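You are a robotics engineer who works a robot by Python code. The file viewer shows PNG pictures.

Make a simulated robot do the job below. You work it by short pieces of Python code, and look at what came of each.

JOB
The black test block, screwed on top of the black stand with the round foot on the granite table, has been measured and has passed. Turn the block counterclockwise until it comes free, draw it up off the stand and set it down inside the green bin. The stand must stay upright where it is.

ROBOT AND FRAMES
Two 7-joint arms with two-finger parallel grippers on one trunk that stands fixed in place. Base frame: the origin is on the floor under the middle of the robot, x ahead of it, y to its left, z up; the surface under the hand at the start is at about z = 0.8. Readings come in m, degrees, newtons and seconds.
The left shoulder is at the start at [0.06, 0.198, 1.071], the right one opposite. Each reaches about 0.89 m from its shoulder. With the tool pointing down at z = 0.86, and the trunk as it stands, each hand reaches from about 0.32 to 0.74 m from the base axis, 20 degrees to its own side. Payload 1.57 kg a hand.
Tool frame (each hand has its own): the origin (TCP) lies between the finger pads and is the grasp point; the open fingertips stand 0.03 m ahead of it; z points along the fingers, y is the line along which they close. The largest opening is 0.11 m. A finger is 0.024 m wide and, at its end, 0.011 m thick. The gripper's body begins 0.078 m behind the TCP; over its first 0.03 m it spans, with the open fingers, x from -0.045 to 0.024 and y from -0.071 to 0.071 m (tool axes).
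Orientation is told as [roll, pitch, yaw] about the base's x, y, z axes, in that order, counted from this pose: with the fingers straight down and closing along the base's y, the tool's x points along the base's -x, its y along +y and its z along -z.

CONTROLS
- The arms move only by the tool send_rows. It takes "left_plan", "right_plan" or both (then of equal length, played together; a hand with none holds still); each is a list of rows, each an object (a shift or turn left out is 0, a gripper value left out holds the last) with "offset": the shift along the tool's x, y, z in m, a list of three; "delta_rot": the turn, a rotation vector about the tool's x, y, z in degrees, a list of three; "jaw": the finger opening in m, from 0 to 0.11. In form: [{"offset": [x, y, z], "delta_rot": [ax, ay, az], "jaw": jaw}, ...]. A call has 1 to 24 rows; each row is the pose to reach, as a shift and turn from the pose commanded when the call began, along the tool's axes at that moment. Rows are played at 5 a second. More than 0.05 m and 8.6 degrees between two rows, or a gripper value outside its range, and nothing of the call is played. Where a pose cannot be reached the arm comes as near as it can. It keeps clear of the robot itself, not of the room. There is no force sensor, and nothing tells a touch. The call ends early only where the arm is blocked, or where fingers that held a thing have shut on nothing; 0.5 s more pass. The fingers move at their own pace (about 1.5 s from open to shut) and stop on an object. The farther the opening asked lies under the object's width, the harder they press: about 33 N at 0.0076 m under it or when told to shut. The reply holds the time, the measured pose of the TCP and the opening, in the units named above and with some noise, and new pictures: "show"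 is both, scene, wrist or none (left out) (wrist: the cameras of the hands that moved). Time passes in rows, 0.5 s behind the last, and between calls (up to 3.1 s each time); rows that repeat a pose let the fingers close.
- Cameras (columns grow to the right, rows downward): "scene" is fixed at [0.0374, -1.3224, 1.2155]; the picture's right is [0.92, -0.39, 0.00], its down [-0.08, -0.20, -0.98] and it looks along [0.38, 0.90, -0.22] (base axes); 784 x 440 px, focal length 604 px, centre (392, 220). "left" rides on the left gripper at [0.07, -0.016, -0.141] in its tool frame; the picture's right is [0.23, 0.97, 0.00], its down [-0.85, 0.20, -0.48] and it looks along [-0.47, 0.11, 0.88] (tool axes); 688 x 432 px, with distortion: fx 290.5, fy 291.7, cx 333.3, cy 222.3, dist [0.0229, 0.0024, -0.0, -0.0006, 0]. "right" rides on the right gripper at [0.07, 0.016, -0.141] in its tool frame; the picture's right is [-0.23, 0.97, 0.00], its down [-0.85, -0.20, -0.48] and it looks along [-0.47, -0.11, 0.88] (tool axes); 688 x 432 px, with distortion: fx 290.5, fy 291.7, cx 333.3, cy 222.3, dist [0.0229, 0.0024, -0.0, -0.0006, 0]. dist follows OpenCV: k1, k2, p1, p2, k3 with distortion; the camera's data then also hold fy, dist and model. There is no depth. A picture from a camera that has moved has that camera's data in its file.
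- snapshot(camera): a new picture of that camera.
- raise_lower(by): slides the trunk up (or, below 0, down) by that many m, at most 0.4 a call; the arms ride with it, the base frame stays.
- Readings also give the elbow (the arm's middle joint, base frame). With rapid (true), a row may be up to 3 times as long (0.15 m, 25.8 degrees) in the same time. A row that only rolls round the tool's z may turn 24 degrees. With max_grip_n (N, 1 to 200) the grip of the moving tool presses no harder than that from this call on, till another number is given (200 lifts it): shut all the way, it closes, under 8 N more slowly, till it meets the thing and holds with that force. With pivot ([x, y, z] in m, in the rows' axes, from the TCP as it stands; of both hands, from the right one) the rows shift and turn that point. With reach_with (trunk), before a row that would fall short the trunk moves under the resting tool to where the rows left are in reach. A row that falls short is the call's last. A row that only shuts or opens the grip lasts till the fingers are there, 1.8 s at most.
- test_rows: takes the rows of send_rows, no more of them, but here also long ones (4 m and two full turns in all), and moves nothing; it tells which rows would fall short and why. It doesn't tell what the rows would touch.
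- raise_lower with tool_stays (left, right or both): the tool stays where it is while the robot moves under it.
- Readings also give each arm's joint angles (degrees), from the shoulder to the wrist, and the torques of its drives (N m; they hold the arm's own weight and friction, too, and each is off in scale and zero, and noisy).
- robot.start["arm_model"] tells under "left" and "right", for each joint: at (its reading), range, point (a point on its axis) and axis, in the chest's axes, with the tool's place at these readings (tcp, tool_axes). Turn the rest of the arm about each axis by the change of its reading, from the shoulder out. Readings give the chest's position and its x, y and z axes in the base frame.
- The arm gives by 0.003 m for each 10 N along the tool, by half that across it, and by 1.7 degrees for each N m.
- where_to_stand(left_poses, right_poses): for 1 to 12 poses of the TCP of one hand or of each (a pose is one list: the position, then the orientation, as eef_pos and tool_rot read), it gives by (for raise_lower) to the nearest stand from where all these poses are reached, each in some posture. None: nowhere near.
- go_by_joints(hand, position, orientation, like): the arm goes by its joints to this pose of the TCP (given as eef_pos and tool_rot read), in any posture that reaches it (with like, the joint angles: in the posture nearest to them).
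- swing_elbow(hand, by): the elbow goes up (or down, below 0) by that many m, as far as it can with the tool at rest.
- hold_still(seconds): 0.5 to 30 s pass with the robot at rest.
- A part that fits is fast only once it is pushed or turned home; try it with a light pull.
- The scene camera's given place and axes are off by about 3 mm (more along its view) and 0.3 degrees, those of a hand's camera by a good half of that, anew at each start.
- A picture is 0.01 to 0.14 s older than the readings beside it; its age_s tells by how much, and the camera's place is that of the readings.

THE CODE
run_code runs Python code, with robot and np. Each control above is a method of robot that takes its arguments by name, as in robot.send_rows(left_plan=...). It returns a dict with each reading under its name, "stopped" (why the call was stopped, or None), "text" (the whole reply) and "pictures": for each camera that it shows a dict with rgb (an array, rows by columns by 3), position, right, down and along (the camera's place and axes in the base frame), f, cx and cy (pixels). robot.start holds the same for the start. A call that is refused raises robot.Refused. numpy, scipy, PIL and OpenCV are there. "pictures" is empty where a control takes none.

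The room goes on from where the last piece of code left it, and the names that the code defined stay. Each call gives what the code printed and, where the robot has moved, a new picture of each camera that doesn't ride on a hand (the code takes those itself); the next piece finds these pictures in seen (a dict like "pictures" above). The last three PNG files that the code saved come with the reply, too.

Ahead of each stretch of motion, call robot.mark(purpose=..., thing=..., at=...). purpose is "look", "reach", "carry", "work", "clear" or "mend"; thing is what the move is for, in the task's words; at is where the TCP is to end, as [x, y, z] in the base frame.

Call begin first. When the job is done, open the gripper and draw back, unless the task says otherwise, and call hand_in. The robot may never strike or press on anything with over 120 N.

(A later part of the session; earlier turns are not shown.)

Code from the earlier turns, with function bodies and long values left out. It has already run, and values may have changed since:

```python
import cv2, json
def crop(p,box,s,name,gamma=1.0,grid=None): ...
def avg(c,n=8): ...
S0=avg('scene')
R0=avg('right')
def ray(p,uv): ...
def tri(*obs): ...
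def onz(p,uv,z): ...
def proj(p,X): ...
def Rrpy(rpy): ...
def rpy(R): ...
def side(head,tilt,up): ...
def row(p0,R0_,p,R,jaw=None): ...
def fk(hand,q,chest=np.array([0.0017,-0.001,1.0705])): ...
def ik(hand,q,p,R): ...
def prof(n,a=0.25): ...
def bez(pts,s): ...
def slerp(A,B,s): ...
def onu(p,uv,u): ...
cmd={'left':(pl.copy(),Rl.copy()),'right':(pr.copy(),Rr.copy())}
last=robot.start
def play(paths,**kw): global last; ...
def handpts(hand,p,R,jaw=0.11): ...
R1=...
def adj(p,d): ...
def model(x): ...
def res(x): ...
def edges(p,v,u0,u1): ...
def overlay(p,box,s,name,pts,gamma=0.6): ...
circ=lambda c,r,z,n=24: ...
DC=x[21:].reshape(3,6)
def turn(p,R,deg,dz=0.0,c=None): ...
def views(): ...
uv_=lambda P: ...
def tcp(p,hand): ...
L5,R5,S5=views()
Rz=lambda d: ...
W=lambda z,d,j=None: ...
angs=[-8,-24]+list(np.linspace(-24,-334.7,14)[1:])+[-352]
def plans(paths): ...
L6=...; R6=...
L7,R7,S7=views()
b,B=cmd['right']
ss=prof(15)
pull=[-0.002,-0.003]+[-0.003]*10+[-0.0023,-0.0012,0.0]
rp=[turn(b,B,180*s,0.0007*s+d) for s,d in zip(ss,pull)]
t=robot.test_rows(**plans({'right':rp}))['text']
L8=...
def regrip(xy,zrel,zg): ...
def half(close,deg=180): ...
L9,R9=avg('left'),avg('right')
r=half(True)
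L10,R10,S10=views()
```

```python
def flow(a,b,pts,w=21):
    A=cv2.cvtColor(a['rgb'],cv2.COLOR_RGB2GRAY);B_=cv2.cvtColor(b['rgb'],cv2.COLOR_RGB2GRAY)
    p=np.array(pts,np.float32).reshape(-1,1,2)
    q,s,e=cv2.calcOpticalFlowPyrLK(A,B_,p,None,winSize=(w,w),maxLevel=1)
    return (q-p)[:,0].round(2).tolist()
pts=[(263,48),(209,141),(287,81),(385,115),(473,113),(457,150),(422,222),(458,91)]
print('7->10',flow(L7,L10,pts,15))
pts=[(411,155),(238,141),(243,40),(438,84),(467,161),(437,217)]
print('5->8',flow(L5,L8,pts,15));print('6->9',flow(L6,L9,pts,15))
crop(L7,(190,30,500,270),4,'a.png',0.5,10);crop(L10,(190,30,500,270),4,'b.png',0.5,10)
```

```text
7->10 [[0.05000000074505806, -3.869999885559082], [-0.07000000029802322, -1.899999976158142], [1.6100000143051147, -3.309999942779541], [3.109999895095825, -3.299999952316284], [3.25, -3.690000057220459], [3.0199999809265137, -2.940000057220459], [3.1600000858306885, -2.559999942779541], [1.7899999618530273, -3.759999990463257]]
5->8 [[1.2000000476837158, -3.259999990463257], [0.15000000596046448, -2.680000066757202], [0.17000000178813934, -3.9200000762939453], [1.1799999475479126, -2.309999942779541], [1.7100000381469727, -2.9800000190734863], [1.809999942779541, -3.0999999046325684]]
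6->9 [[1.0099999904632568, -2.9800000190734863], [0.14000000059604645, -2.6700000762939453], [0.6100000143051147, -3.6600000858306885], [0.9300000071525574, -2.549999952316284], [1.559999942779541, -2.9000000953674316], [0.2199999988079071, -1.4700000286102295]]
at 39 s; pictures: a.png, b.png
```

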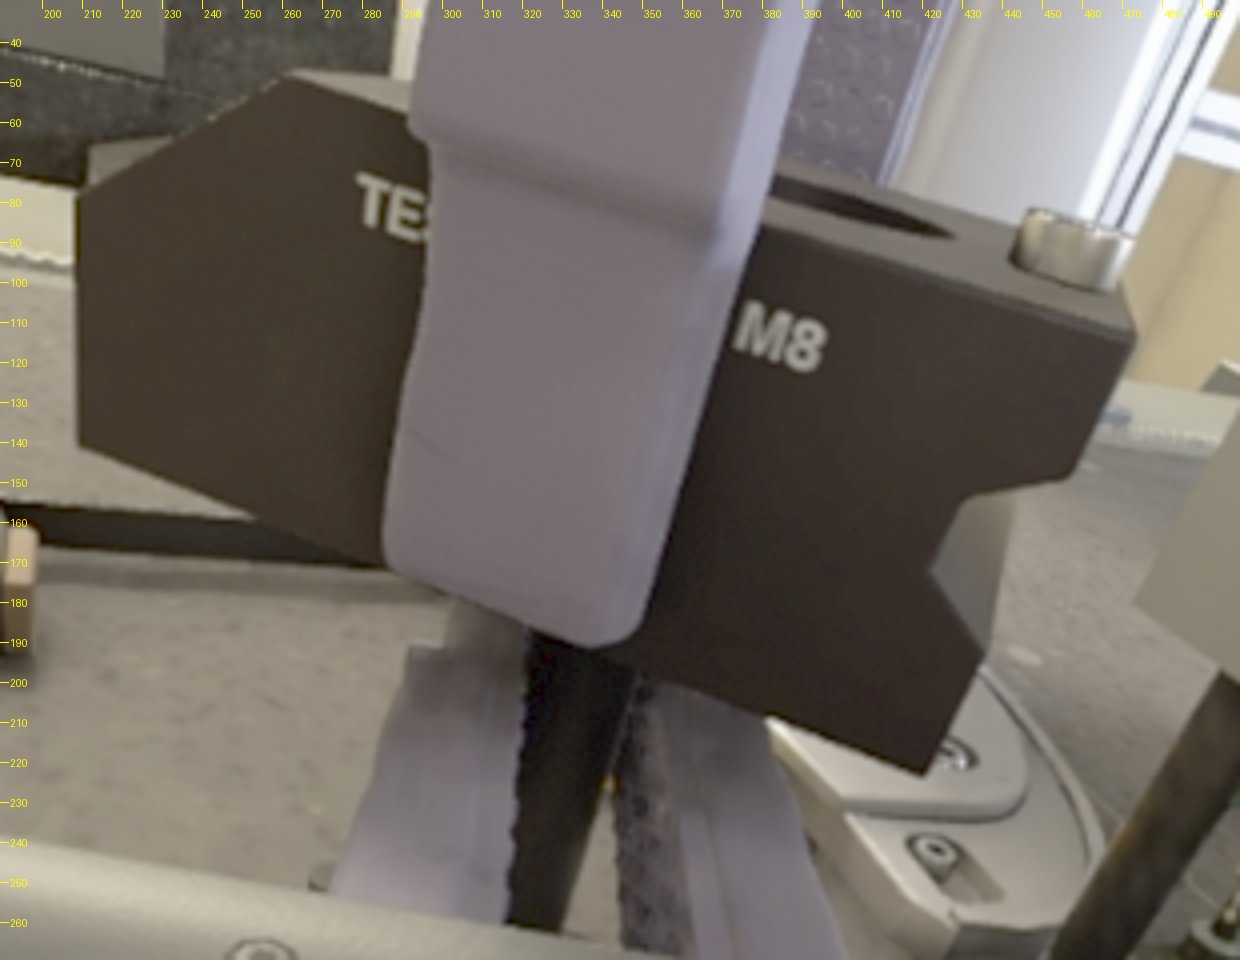

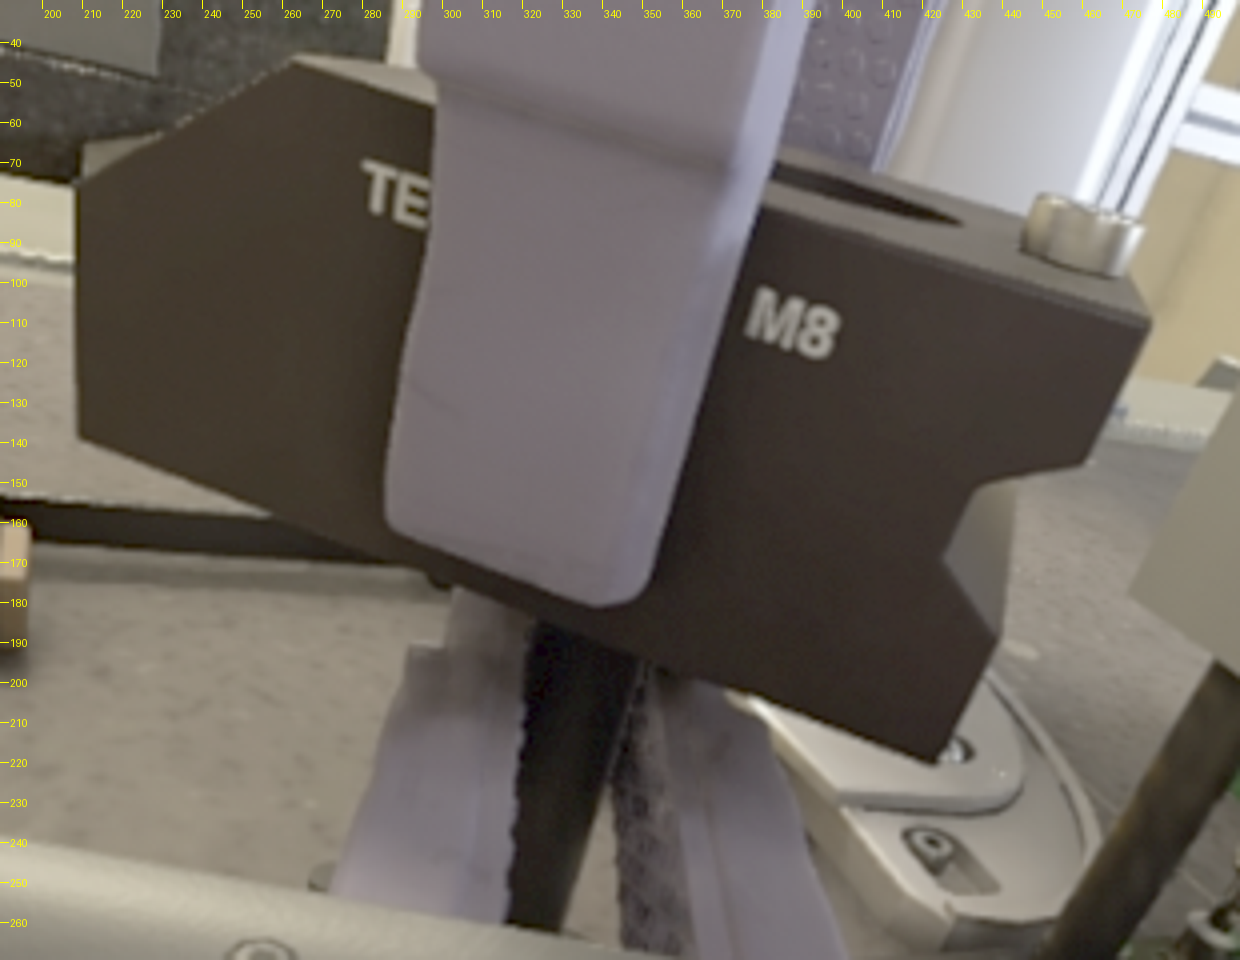

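```python
b,B=cmd['right'];ss=prof(15)
pull=[-0.001,-0.0015]+[-0.0015]*8+[-0.001,-0.0005,0.0003,0.001,0.0015]
rp=[turn(b,B,180*s,0.000625*s+d) for s,d in zip(ss,pull)]
t=robot.test_rows(**plans({'right':rp}))['text'];print(t);assert 'every row' in t
robot.mark(purpose='work',thing='black test block: turn counterclockwise, light pull at the end',at=rp[-1][0].tolist())
r=play({'right':rp})
L11,R11,S11=views()
print([tcp(p,'left') for p in (L9,L10,L11)]);print([tcp(p,'right') for p in (R9,R10,R11)])
print('8->11',flow(L8,L11,[(412,152),(238,138),(243,36),(439,82),(469,158),(439,214)],15))
```

```text
every row is in reach
t: 41.9
left_eef_pos: [0.5734, -0.2656, 0.8904]
left_tool_rot: [0.9, 85.5, 115.6]
left_opening: 0.0166
left_joint angles: [-8.9, 71.9, 17.0, 91.1, 126.2, 44.0, -4.5]
left_joint torques: [-4.75, -14.77, 4.04, -3.08, 0.27, 0.39, 0.05]
left_elbow: [0.3586, 0.1688, 1.1489]
right_eef_pos: [0.5791, -0.2791, 0.9604]
right_tool_rot: [0.4, 0.0, -175.2]
right_opening: 0.0719
right_joint angles: [27.0, 35.9, 35.8, 79.9, -42.2, 75.6, -168.2]
right_joint torques: [-7.75, -24.6, 9.25, -10.46, -0.18, 0.17, -0.07]
right_elbow: [0.2515, -0.3474, 1.2621]
right joints allow a turn about the tool's z of: [360.0, 0.0]
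trunk travel left (down, up): [-0.519, 0.071]
chest position: [0.0034, -0.0022, 1.0702]
chest axes: [[1.0, 0.0, -0.0031], [0.0, 1.0, 0.0014], [0.0031, -0.0014, 1.0]]
right cmd [ 0.581  -0.2799  0.9668] [   0.     0.  -175.2]
[array([ 0.5749, -0.2637,  0.8884]), array([ 0.5754, -0.2634,  0.8878]), array([ 0.5756, -0.2644,  0.8897])]
[array([ 0.5793, -0.2807,  0.9573]), array([ 0.5749, -0.2685,  0.9581]), array([ 0.5812, -0.2802,  0.9605])]
8->11 [[0.9599999785423279, -3.009999990463257], [0.1599999964237213, -2.619999885559082], [-0.2800000011920929, -3.940000057220459], [1.440000057220459, -2.4000000953674316], [1.6399999856948853, -2.9200000762939453], [0.44999998807907104, -1.899999976158142]]
at 42 s; pictures: scene, a.png, b.png, c.png
```

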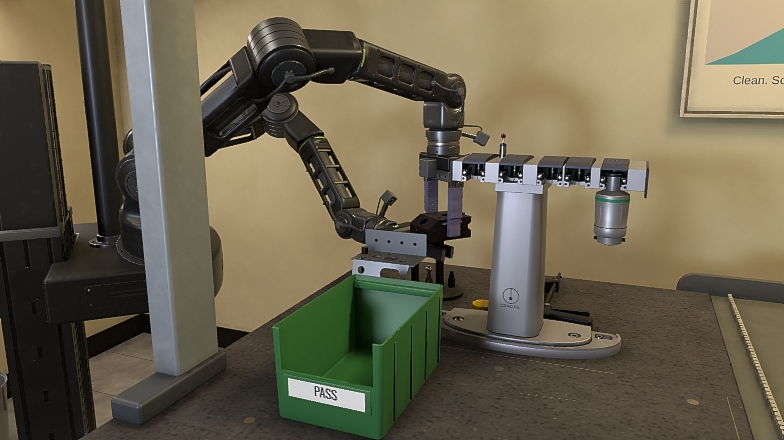

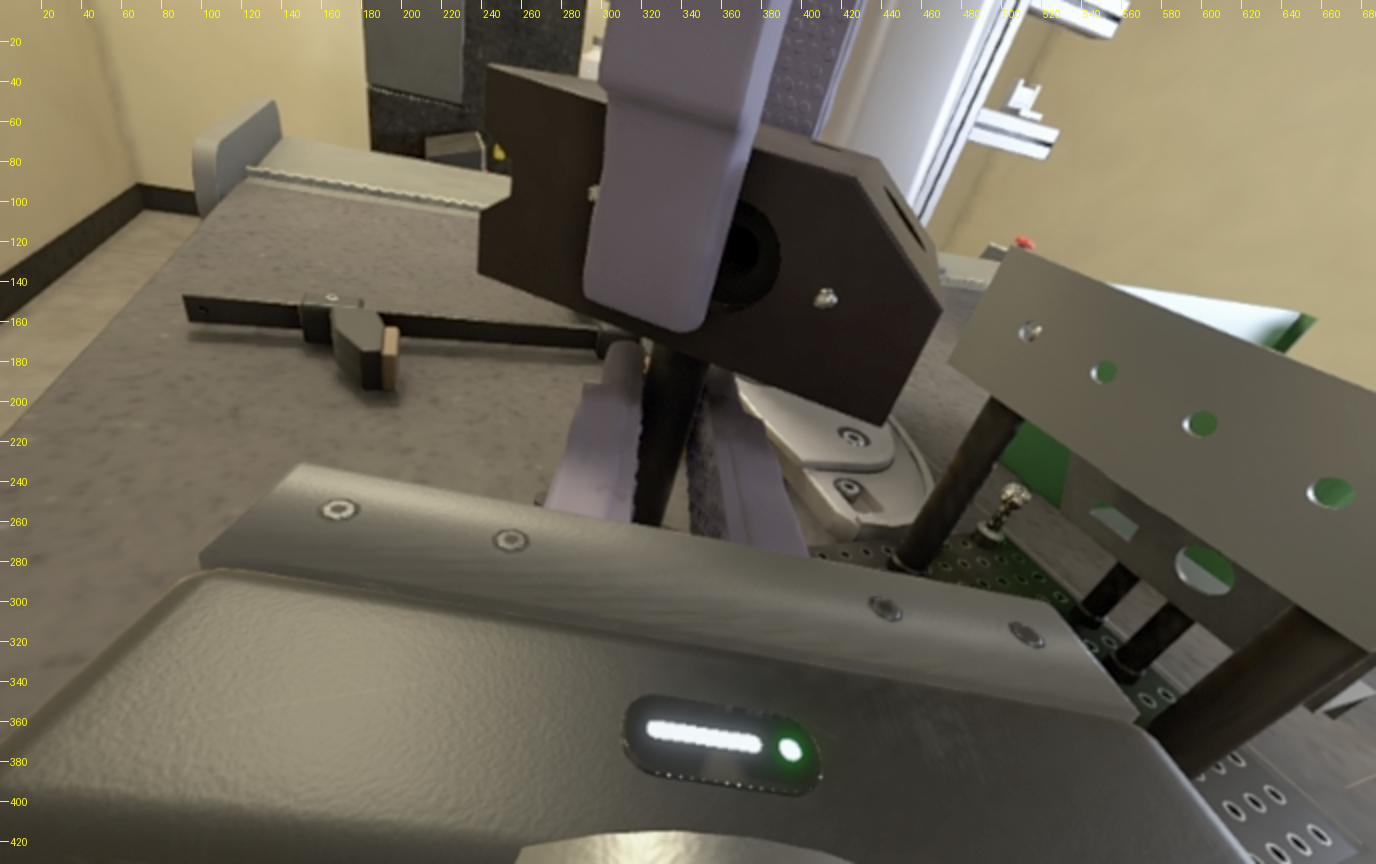

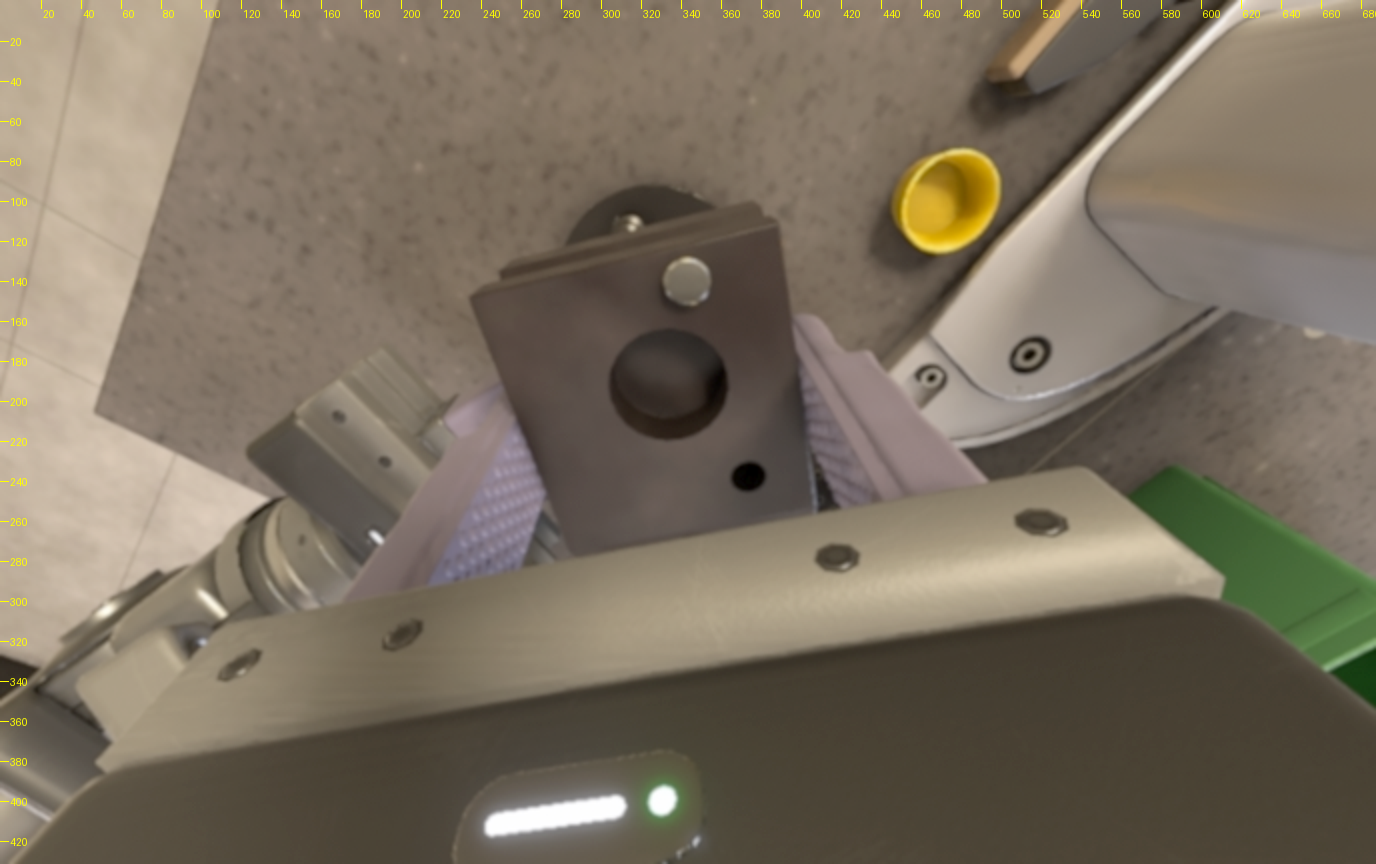

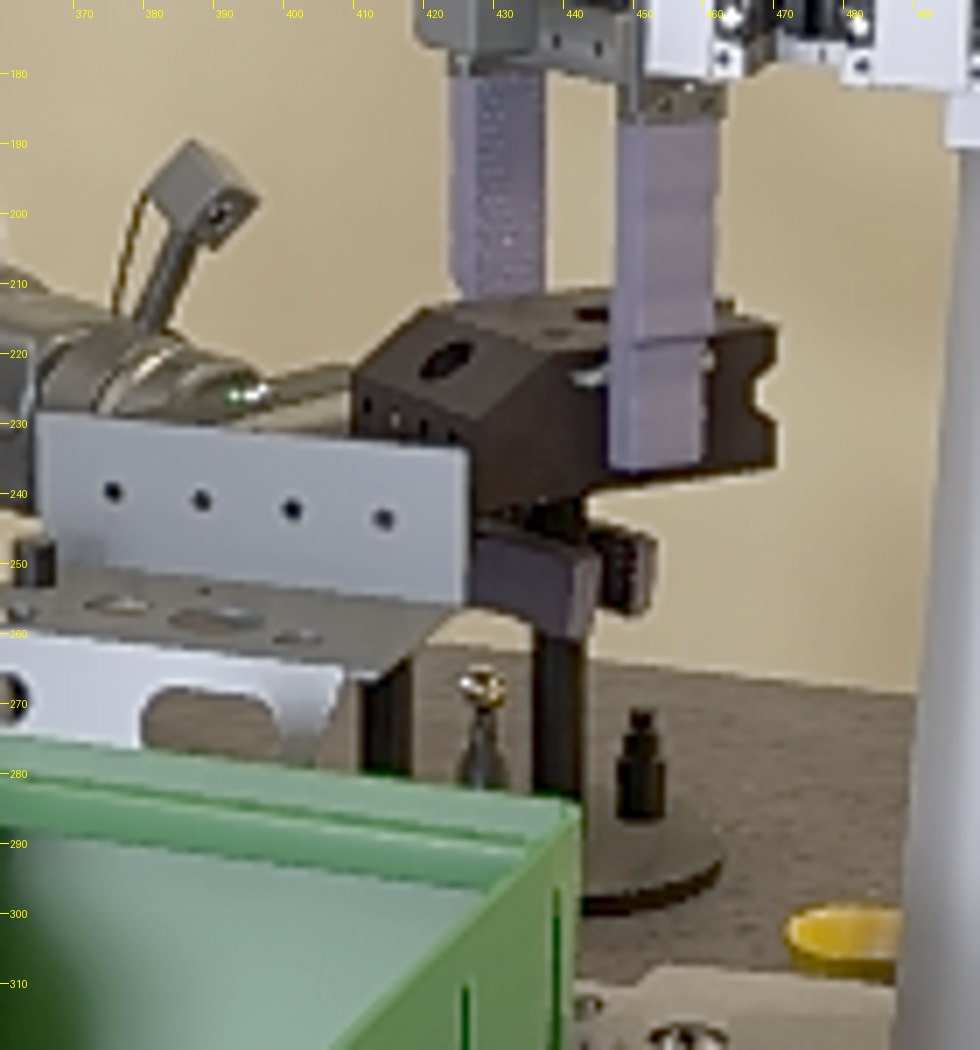

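```python
r=regrip(np.array([0.5815,-0.2799]),0.9605,0.959)
assert not r['stopped'] and np.linalg.norm(np.array(r['right_eef_pos'])-cmd['right'][0])<0.003
L12,R12=avg('left'),avg('right')
ax=np.array([0.5781,-0.2739])
r=half(True)
L13,R13,S13=views()
print([tcp(p,'left') for p in (L12,L13)]);print([tcp(p,'right') for p in (R12,R13)])
print('10->13',flow(L10,L13,[(263,44),(209,139),(288,78),(388,112),(476,109),(460,147),(425,219),(460,87)],15))
```

```text
every row is in reach
t: 47.4
left_eef_pos: [0.5752, -0.2653, 0.8913]
left_tool_rot: [1.1, 85.2, 116.2]
left_opening: 0.0166
left_joint angles: [-9.0, 72.0, 16.9, 90.9, 126.2, 43.6, -4.3]
left_joint torques: [-7.03, -14.92, 5.99, -2.92, -0.63, 1.07, 0.18]
left_elbow: [0.3586, 0.1688, 1.1489]
right_eef_pos: [0.5822, -0.2794, 0.9587]
right_tool_rot: [0.0, -0.1, -175.4]
right_opening: 0.0981
right_joint angles: [-15.3, 34.8, -27.6, 79.1, -4.8, 66.5, 169.5]
right_joint torques: [-5.1, -15.07, 0.91, -7.44, -0.11, -0.08, -0.09]
right_elbow: [0.2572, -0.2432, 1.3032]
right joints allow a turn about the tool's z of: [30.0, -360.0]
trunk travel left (down, up): [-0.519, 0.071]
chest position: [0.0029, -0.0015, 1.0701]
chest axes: [[1.0, 0.0, -0.0026], [0.0, 1.0, 0.0008], [0.0026, -0.0008, 1.0]]
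right cmd [ 0.5815 -0.2799  0.959 ] [   0.     0.  -175.2]
every row is in reach
t: 51.7
left_eef_pos: [0.5737, -0.2655, 0.8893]
left_tool_rot: [1.4, 85.1, 116.2]
left_opening: 0.0166
left_joint angles: [-8.9, 72.0, 16.9, 91.0, 126.1, 43.7, -4.3]
left_joint torques: [-6.67, -16.24, 5.73, -3.87, -0.03, 0.94, 0.13]
left_elbow: [0.3586, 0.1688, 1.1489]
right_eef_pos: [0.5734, -0.2691, 0.9631]
right_tool_rot: [0.0, 0.0, 5.1]
right_opening: 0.0719
right_joint angles: [6.6, 30.5, 6.4, 82.1, -25.1, 69.0, 3.2]
right_joint torques: [-6.29, -19.16, 4.08, -8.81, -0.12, -0.09, 0.0]
right_elbow: [0.2475, -0.3, 1.2985]
right joints allow a turn about the tool's z of: [210.0, -190.0]
trunk travel left (down, up): [-0.519, 0.071]
chest position: [0.003, -0.0017, 1.0705]
chest axes: [[1.0, 0.0, -0.0027], [0.0, 1.0, 0.001], [0.0027, -0.001, 1.0]]
right cmd [ 0.5747 -0.2679  0.9656] [0.  0.  4.8]
[array([ 0.5759, -0.2655,  0.89  ]), array([ 0.5752, -0.2656,  0.8901])]
[array([ 0.5816, -0.2807,  0.9571]), array([ 0.574 , -0.2702,  0.9636])]
10->13 [[114.38999938964844, 42.63999938964844], [2.869999885559082, -12.149999618530273], [4.46999979019165, -12.819999694824219], [-23.8700008392334, -0.6399999856948853], [11.100000381469727, -17.43000030517578], [10.229999542236328, -16.399999618530273], [3.440000057220459, -5.71999979019165], [9.199999809265137, -15.75]]
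at 52 s; pictures: scene, a.png, b.png, c.png
```

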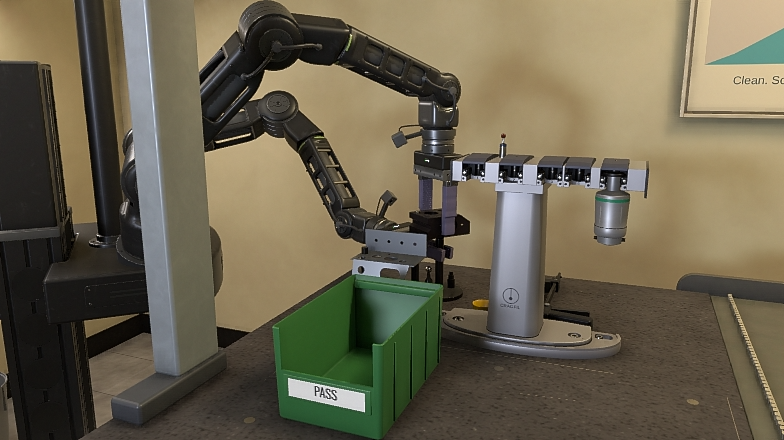

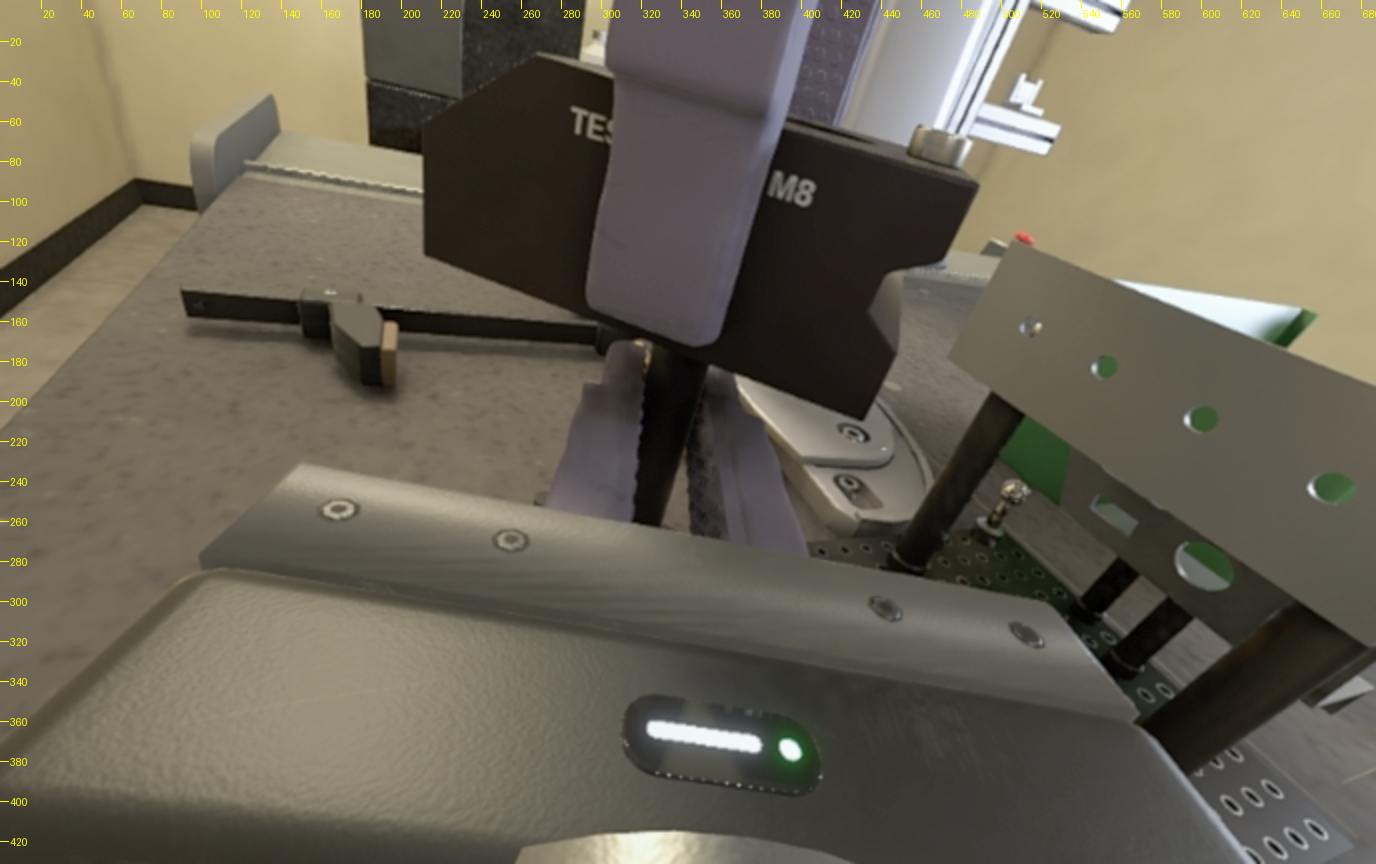

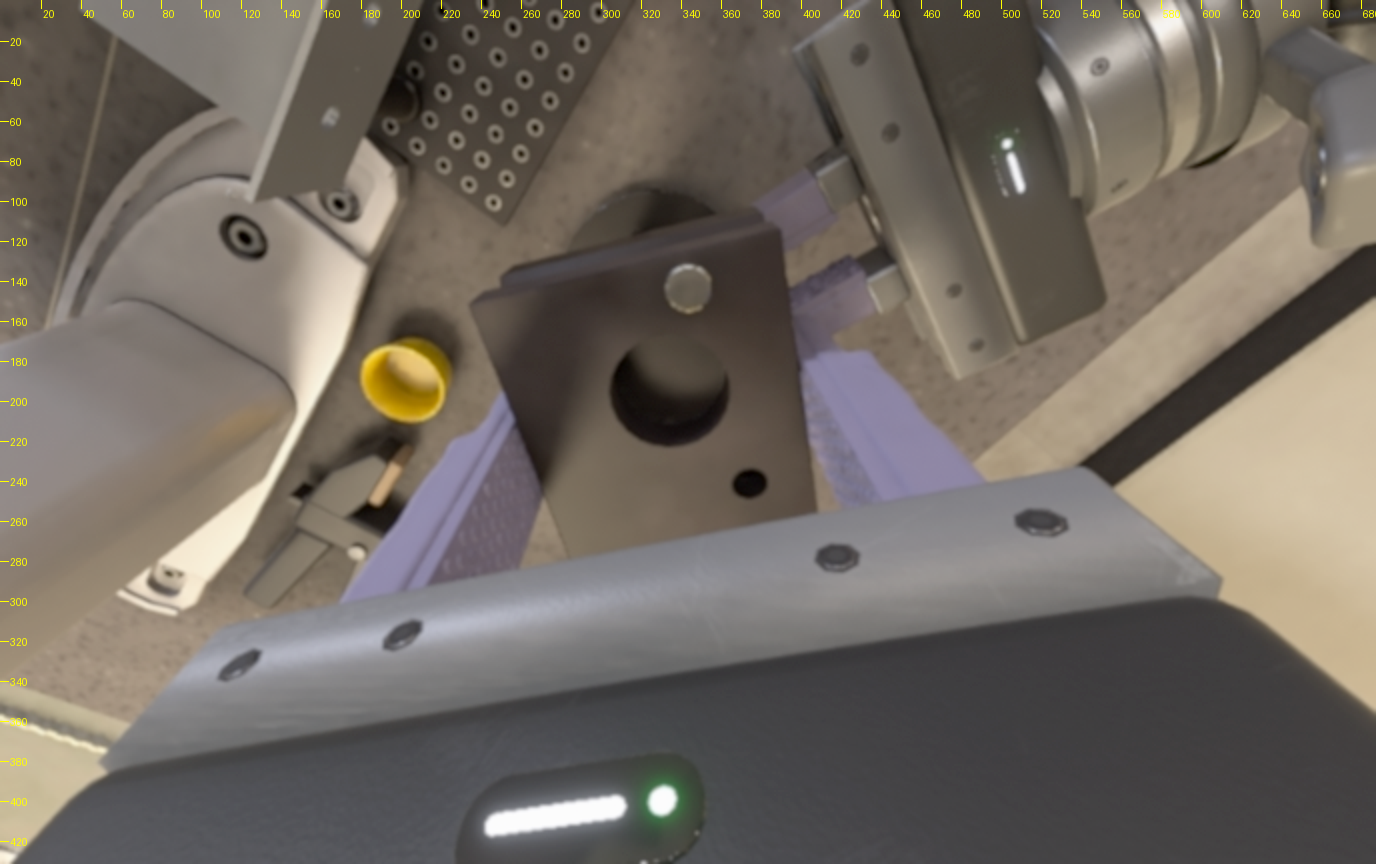

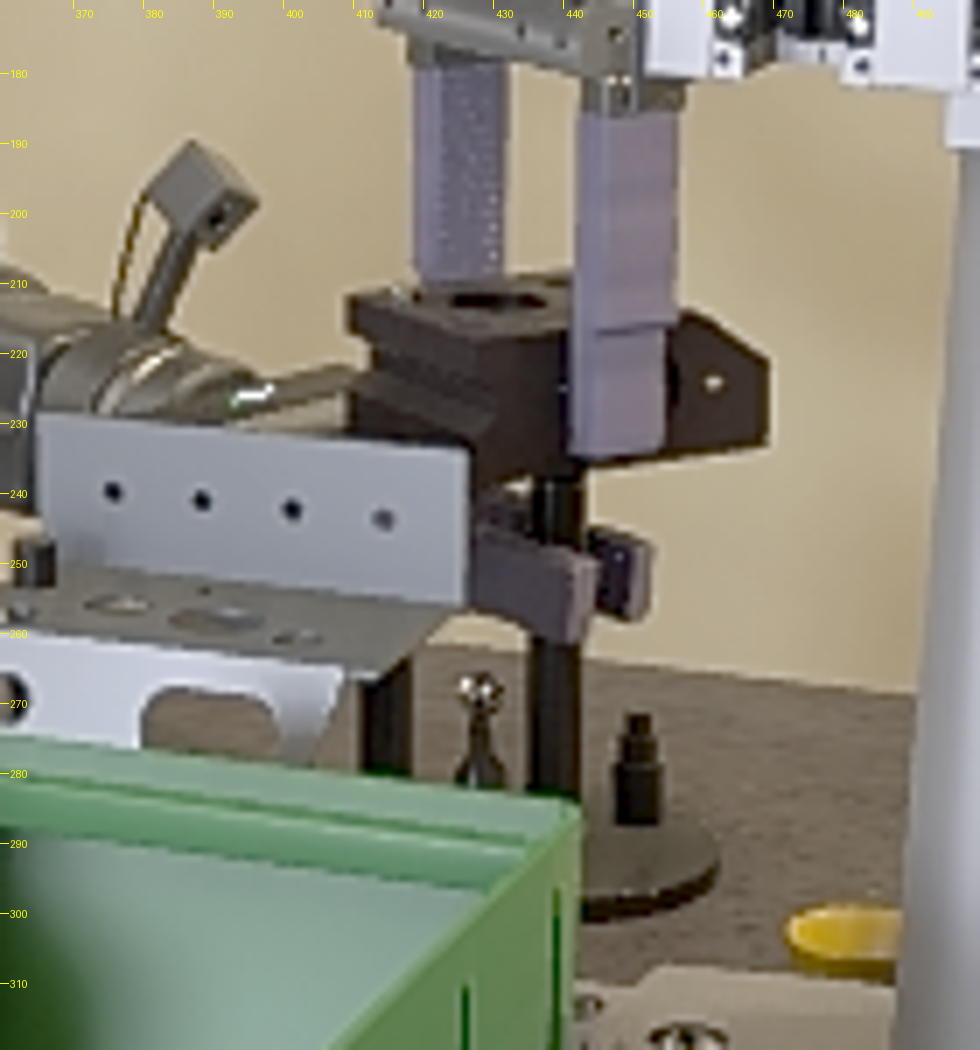

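```python
b,B=cmd['right']
g=np.array([b[0]-0.0005,b[1]-0.0005,1.008])
robot.mark(purpose='carry',thing='black test block: draw it up off the stand',at=g.tolist())
r=play({'right':[(bez([b,g],s),B) for s in prof(6,0.4)]})
L14,R14,S14=views()
print('pillar',[(onz(S0,q,0.825),uv_(onz(S0,q,0.825))) for q in [(155,372),(178,376),(217,352)]])
S0c,R0c,R1c=adj(S0,DC[0]),adj(R0,DC[2]),adj(R1,DC[2])
print(tri((S0c,(354,274)),(R0c,(230,189))),tri((S0c,(442,284.5)),(R1c,(86,308))))
print([uv_(onz(S0c,q,0.924)) for q in [(272,326),(382.5,344.5),(442,284.5),(354,274)]])
print([uv_(onz(R0c,q,0.924)) for q in [(0,67),(230,189),(0,210),(150,270)]])
print([uv_(onz(S0c,q,0.8)) for q in [(280,417),(381,439.5),(439,360)]],[uv_(onz(R0c,q,0.8)) for q in [(81,57),(255,156)]],[uv_(onz(R1c,q,0.8)) for q in [(86,153),(145,245)]])
```

```text
t: 53.1
left_eef_pos: [0.5737, -0.2656, 0.8893]
left_tool_rot: [1.4, 85.1, 116.2]
left_opening: 0.0166
left_joint angles: [-9.0, 72.0, 16.9, 90.9, 126.1, 43.7, -4.3]
left_joint torques: [-6.2, -16.81, 5.79, -3.47, 0.05, 1.04, 0.1]
left_elbow: [0.3586, 0.1688, 1.1489]
right_eef_pos: [0.5753, -0.2686, 1.0079]
right_tool_rot: [-0.1, -0.1, 4.9]
right_opening: 0.0719
right_joint angles: [5.0, 28.9, 6.9, 77.3, -24.2, 75.5, 2.5]
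right_joint torques: [-6.02, -17.94, 4.27, -9.44, -0.03, 0.11, -0.09]
right_elbow: [0.238, -0.2949, 1.305]
right joints allow a turn about the tool's z of: [180.0, -180.0]
trunk travel left (down, up): [-0.519, 0.071]
chest position: [0.0029, -0.0017, 1.0705]
chest axes: [[1.0, 0.0, -0.0026], [0.0, 1.0, 0.0009], [0.0026, -0.0009, 1.0]]
right cmd [ 0.5742 -0.2684  1.008 ] [0.  0.  4.8]
pillar [(array([ 0.0329, -0.4749,  0.825 ]), (np.float64(-0.313), np.float64(0.359))), (array([ 0.0617, -0.5   ,  0.825 ]), (np.float64(-0.31), np.float64(0.397))), (array([ 0.1211, -0.4412,  0.825 ]), (np.float64(-0.226), np.float64(0.398)))]
(array([ 0.3338, -0.4518,  0.9245]), [np.float64(0.0013), np.float64(0.0013)]) (array([ 0.4393, -0.5536,  0.9252]), [np.float64(0.0001), np.float64(0.0001)])
[(np.float64(-0.311), np.float64(0.554)), (np.float64(-0.31), np.float64(0.703)), (np.float64(-0.077), np.float64(0.701)), (np.float64(-0.08), np.float64(0.555))]
[(np.float64(-0.284), np.float64(0.553)), (np.float64(-0.084), np.float64(0.554)), (np.float64(-0.275), np.float64(0.702)), (np.float64(-0.125), np.float64(0.702))]
[(np.float64(-0.312), np.float64(0.559)), (np.float64(-0.309), np.float64(0.7)), (np.float64(-0.076), np.float64(0.698))] [(np.float64(-0.309), np.float64(0.557)), (np.float64(-0.086), np.float64(0.556))] [(np.float64(-0.086), np.float64(0.56)), (np.float64(-0.088), np.float64(0.7))]
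at 53 s; pictures: scene, a.png, b.png, c.png
```

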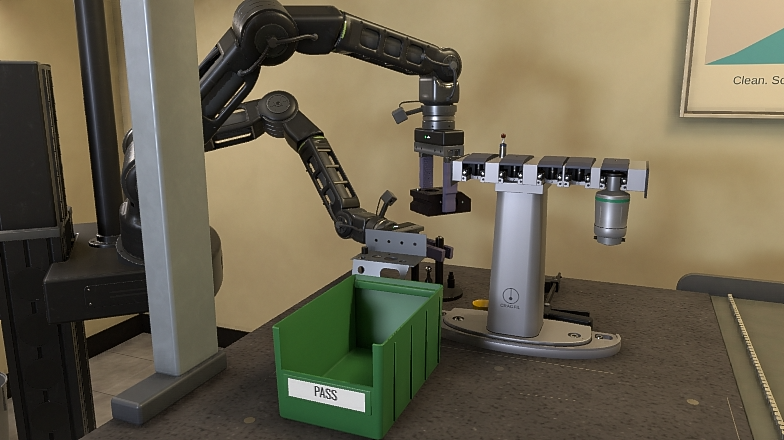

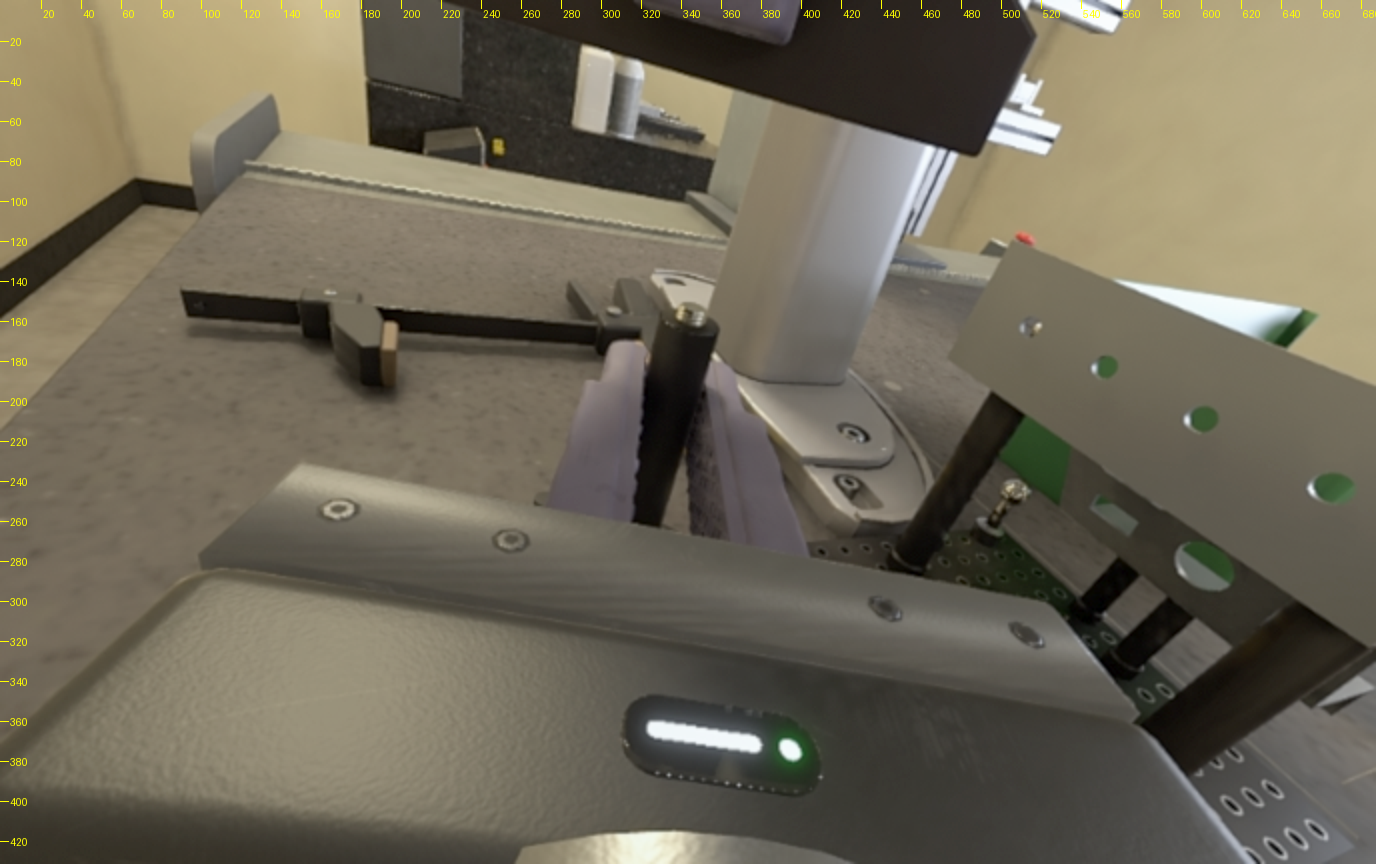

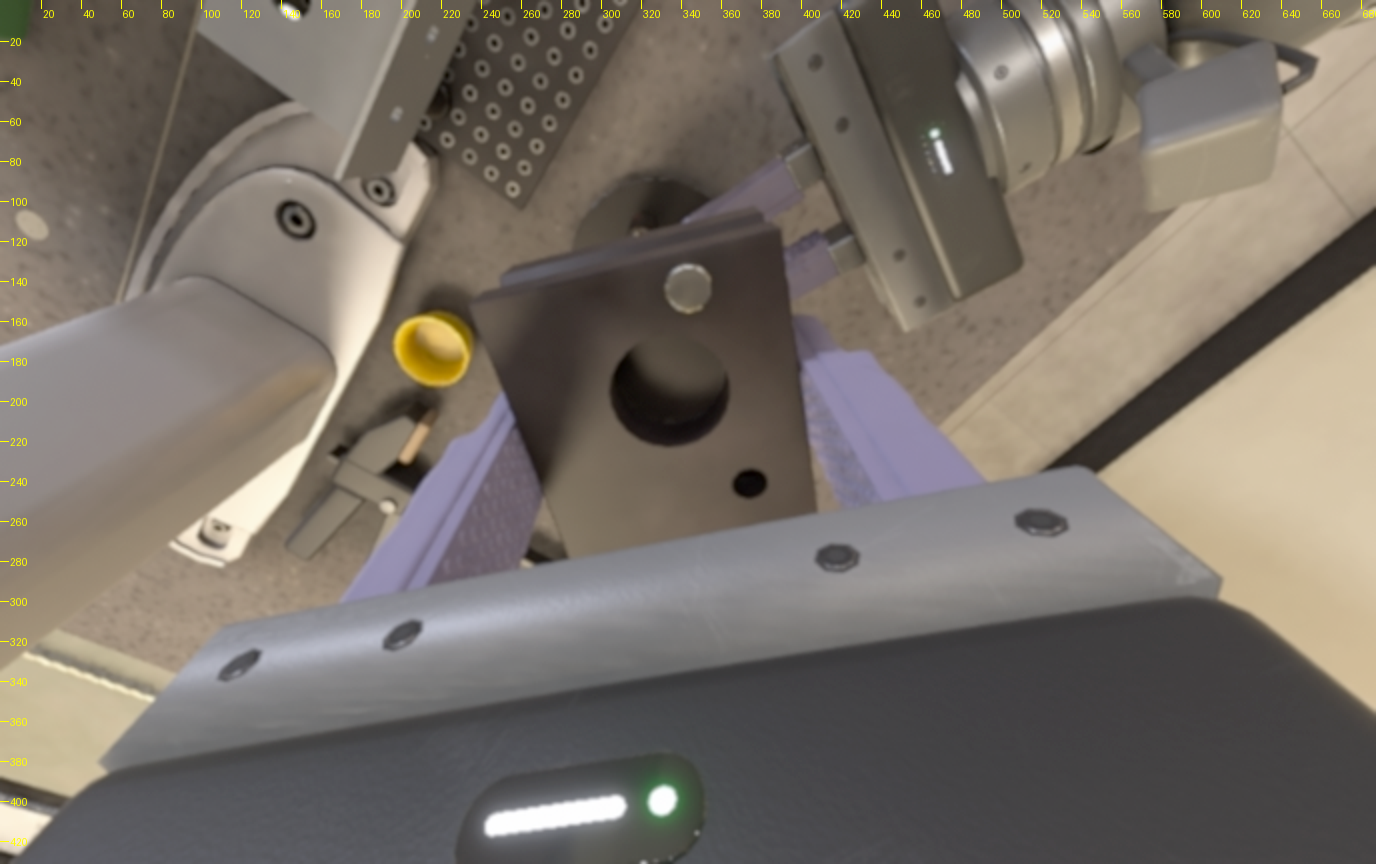

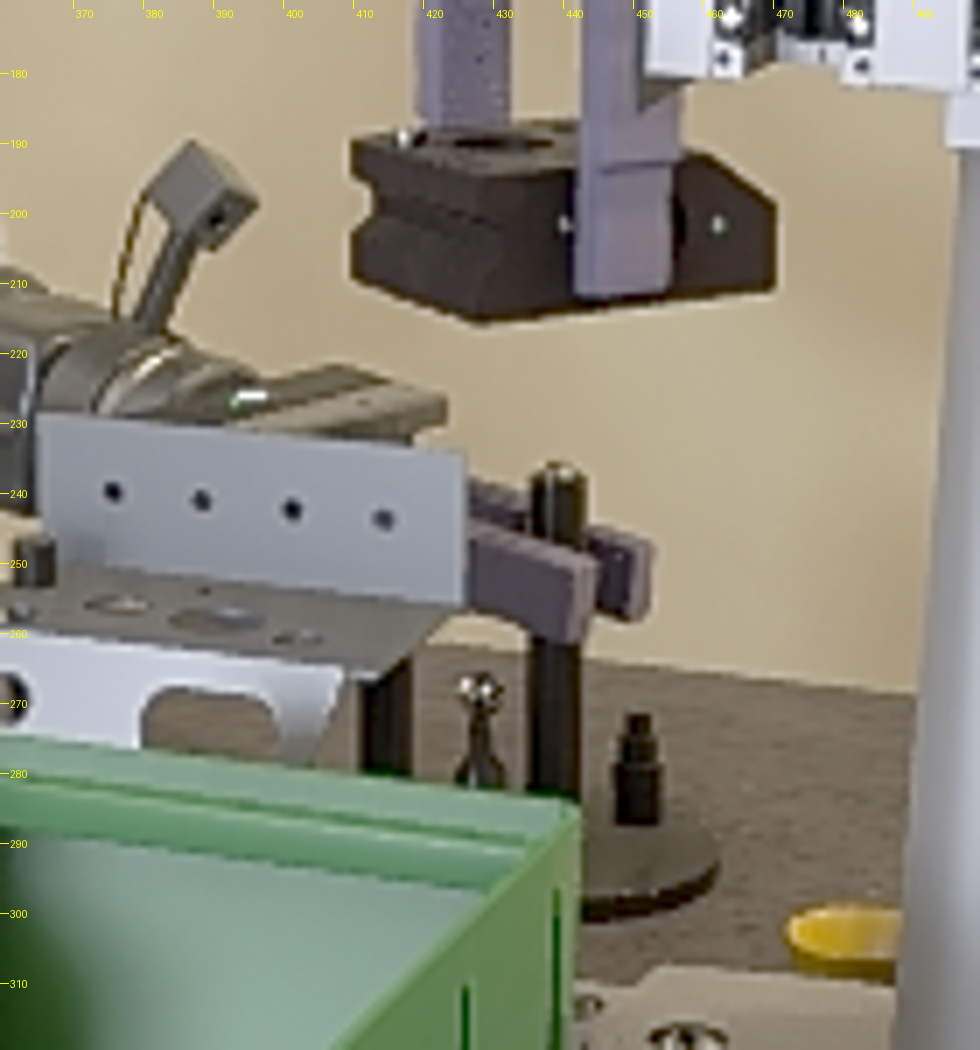

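```python
def onv(p,uv,v):
    o,d=ray(p,uv);n=np.array([.7071,-.7071,0]);return (o+d*(v-o@n)/(d@n)).round(3)
for q in [(144,0),(194,0),(203,150),(217,352)]:
    P_=onv(S0,q,0.398);print(q,P_,uv_(P_))
P_=onu(S0,(121,0),-0.312);print(P_,uv_(P_))
XY=lambda u,v,z:np.array([(u+v)*.70711,(u-v)*.70711,z])
def boxd(P_,u0,u1,v0,v1,z0,z1):
    P_=np.atleast_2d(P_);u=(P_[:,0]+P_[:,1])*.7071;v=(P_[:,0]-P_[:,1])*.7071;z=P_[:,2]
    d=np.stack([np.maximum(np.maximum(u0-u,u-u1),0),np.maximum(np.maximum(v0-v,v-v1),0),np.maximum(np.maximum(z0-z,z-z1),0)],1)
    return round(float(np.linalg.norm(d,axis=1).min()),3)
PIL_=(-0.313,-0.224,0.357,0.399,0.8,2);RACK=(-0.01,0.11,0.683,0.98,1.05,1.115);SHEET=(0.0,0.11,0.485,0.615,0.8,0.952)
blkpts=lambda p,R:np.array([[x,y,z] for x in np.linspace(-0.053,0.047,6) for y in np.linspace(-0.036,0.036,5) for z in (0.035,-0.006)])@R.T+p
def sim(q,ws,pr_=True):
    for i,w in enumerate(ws):
        q=ik('right',q,w[0],w[1]);pts=fk('right',q)[2]
        arm=np.vstack([np.linspace(pts[i_],pts[i_+1],12) for i_ in (1,2,3,4)])
        H=np.vstack([handpts('right',w[0],w[1],0.072),blkpts(w[0],w[1])])
        if pr_ and (i%2 or i==len(ws)-1): print(i,q.round(),'elbow',np.array(uv_(pts[3])),pts[3][2].round(3),'arm axis-pillar',boxd(arm,*PIL_),'hand: pillar',boxd(H,*PIL_),'rack',boxd(H,*RACK),'sheet',boxd(H,*SHEET))
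    return q
b,B=cmd['right'];RB=Rrpy([0,0,-45])
over=XY(-0.185,0.625,0.985)
ss=prof(18,0.3)
carry=[(bez([b,XY(0.09,0.55,1.02),XY(-0.13,0.56,1.02),over],s),slerp(B,RB,min(1,s*1.5))) for s in ss]
down=[(bez([over,XY(-0.185,0.625,0.84)],s),RB) for s in prof(6)]
q=sim(last['right_joint angles'],carry+down)
print('elbow up first')
q0=ik('right',[-15.3,33,-27.6,76,-4.8,72,-10],b,B)
q=sim(q0,carry+down)
```

```text
(144, 0) [ 0.059 -0.504  1.316] (np.float64(-0.315), np.float64(0.398))
(194, 0) [ 0.122 -0.441  1.327] (np.float64(-0.226), np.float64(0.398))
(203, 150) [ 0.12  -0.442  1.129] (np.float64(-0.228), np.float64(0.397))
(217, 352) [ 0.121 -0.442  0.825] (np.float64(-0.227), np.float64(0.398))
[ 0.033 -0.474  1.319] (np.float64(-0.312), np.float64(0.358))
1 [  6.  26.   6.  81. -24.  74.   5.] elbow [-0.05   0.374] 1.311 arm axis-pillar 0.162 hand: pillar 0.375 rack 0.059 sheet 0.039
3 [  8.  18.   4.  90. -23.  71.  10.] elbow [-0.083  0.353] 1.33 arm axis-pillar 0.14 hand: pillar 0.335 rack 0.029 sheet 0.025
5 [ 11.   9.   1. 100. -21.  69.  15.] elbow [-0.121  0.324] 1.346 arm axis-pillar 0.108 hand: pillar 0.282 rack 0.039 sheet 0.028
7 [ 15.   1.  -2. 106. -21.  67.  17.] elbow [-0.151  0.295] 1.355 arm axis-pillar 0.094 hand: pillar 0.23 rack 0.055 sheet 0.028
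9 [ 20.  -3.  -7. 109. -20.  66.  18.] elbow [-0.168  0.276] 1.358 arm axis-pillar 0.079 hand: pillar 0.185 rack 0.069 sheet 0.026
11 [ 24.  -4. -12. 108. -19.  65.  15.] elbow [-0.175  0.272] 1.358 arm axis-pillar 0.062 hand: pillar 0.149 rack 0.059 sheet 0.061
13 [ 28.  -2. -17. 104. -16.  64.   6.] elbow [-0.174  0.283] 1.354 arm axis-pillar 0.051 hand: pillar 0.127 rack 0.079 sheet 0.105
15 [ 30.   2. -19. 100. -14.  64.   0.] elbow [-0.171  0.301] 1.348 arm axis-pillar 0.046 hand: pillar 0.13 rack 0.098 sheet 0.129
17 [ 31.   4. -20.  98. -13.  64.  -1.] elbow [-0.169  0.309] 1.345 arm axis-pillar 0.046 hand: pillar 0.135 rack 0.104 sheet 0.135
19 [ 32.   7. -21. 101. -12.  57.  -2.] elbow [-0.165  0.326] 1.338 arm axis-pillar 0.051 hand: pillar 0.135 rack 0.104 sheet 0.131
21 [ 34.  13. -21. 104.  -9.  48.  -4.] elbow [-0.16   0.353] 1.323 arm axis-pillar 0.058 hand: pillar 0.135 rack 0.112 sheet 0.113
23 [ 36.  18. -21. 105.  -7.  42.  -6.] elbow [-0.155  0.375] 1.307 arm axis-pillar 0.064 hand: pillar 0.135 rack 0.134 sheet 0.113
elbow up first
1 [-19.  29. -29.  81.  -7.  71.  -6.] elbow [-0.011  0.339] 1.325 arm axis-pillar 0.194 hand: pillar 0.375 rack 0.059 sheet 0.039
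3 [-21.  21. -32.  90. -10.  69.   1.] elbow [-0.047  0.324] 1.343 arm axis-pillar 0.176 hand: pillar 0.335 rack 0.029 sheet 0.025
5 [-23.  11. -36. 100. -14.  67.   9.] elbow [-0.098  0.308] 1.355 arm axis-pillar 0.135 hand: pillar 0.282 rack 0.039 sheet 0.028
7 [-22.   2. -40. 106. -19.  67.  16.] elbow [-0.146  0.293] 1.357 arm axis-pillar 0.099 hand: pillar 0.23 rack 0.055 sheet 0.028
9 [-19.  -4. -44. 109. -23.  67.  21.] elbow [-0.181  0.28 ] 1.354 arm axis-pillar 0.068 hand: pillar 0.185 rack 0.069 sheet 0.026
11 [-15.  -6. -48. 108. -23.  67.  19.] elbow [-0.194  0.274] 1.351 arm axis-pillar 0.046 hand: pillar 0.149 rack 0.059 sheet 0.061
13 [-12.  -3. -55. 104. -19.  65.   8.] elbow [-0.184  0.283] 1.351 arm axis-pillar 0.043 hand: pillar 0.127 rack 0.079 sheet 0.105
15 [ -8.   3. -59. 100. -11.  63.  -2.] elbow [-0.16   0.302] 1.35 arm axis-pillar 0.054 hand: pillar 0.13 rack 0.098 sheet 0.129
17 [ -6.   6. -60.  98.  -7.  63.  -6.] elbow [-0.15   0.312] 1.348 arm axis-pillar 0.062 hand: pillar 0.135 rack 0.104 sheet 0.135
19 [ -2.  12. -60. 101.  -1.  56. -10.] elbow [-0.131  0.332] 1.341 arm axis-pillar 0.079 hand: pillar 0.135 rack 0.104 sheet 0.131
21 [  6.  19. -56. 104.   7.  48. -17.] elbow [-0.111  0.362] 1.324 arm axis-pillar 0.1 hand: pillar 0.135 rack 0.112 sheet 0.113
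23 [ 11.  25. -52. 105.  13.  43. -21.] elbow [-0.102  0.386] 1.306 arm axis-pillar 0.114 hand: pillar 0.135 rack 0.134 sheet 0.113
at 53 s; pictures: none, as the robot has not moved
```

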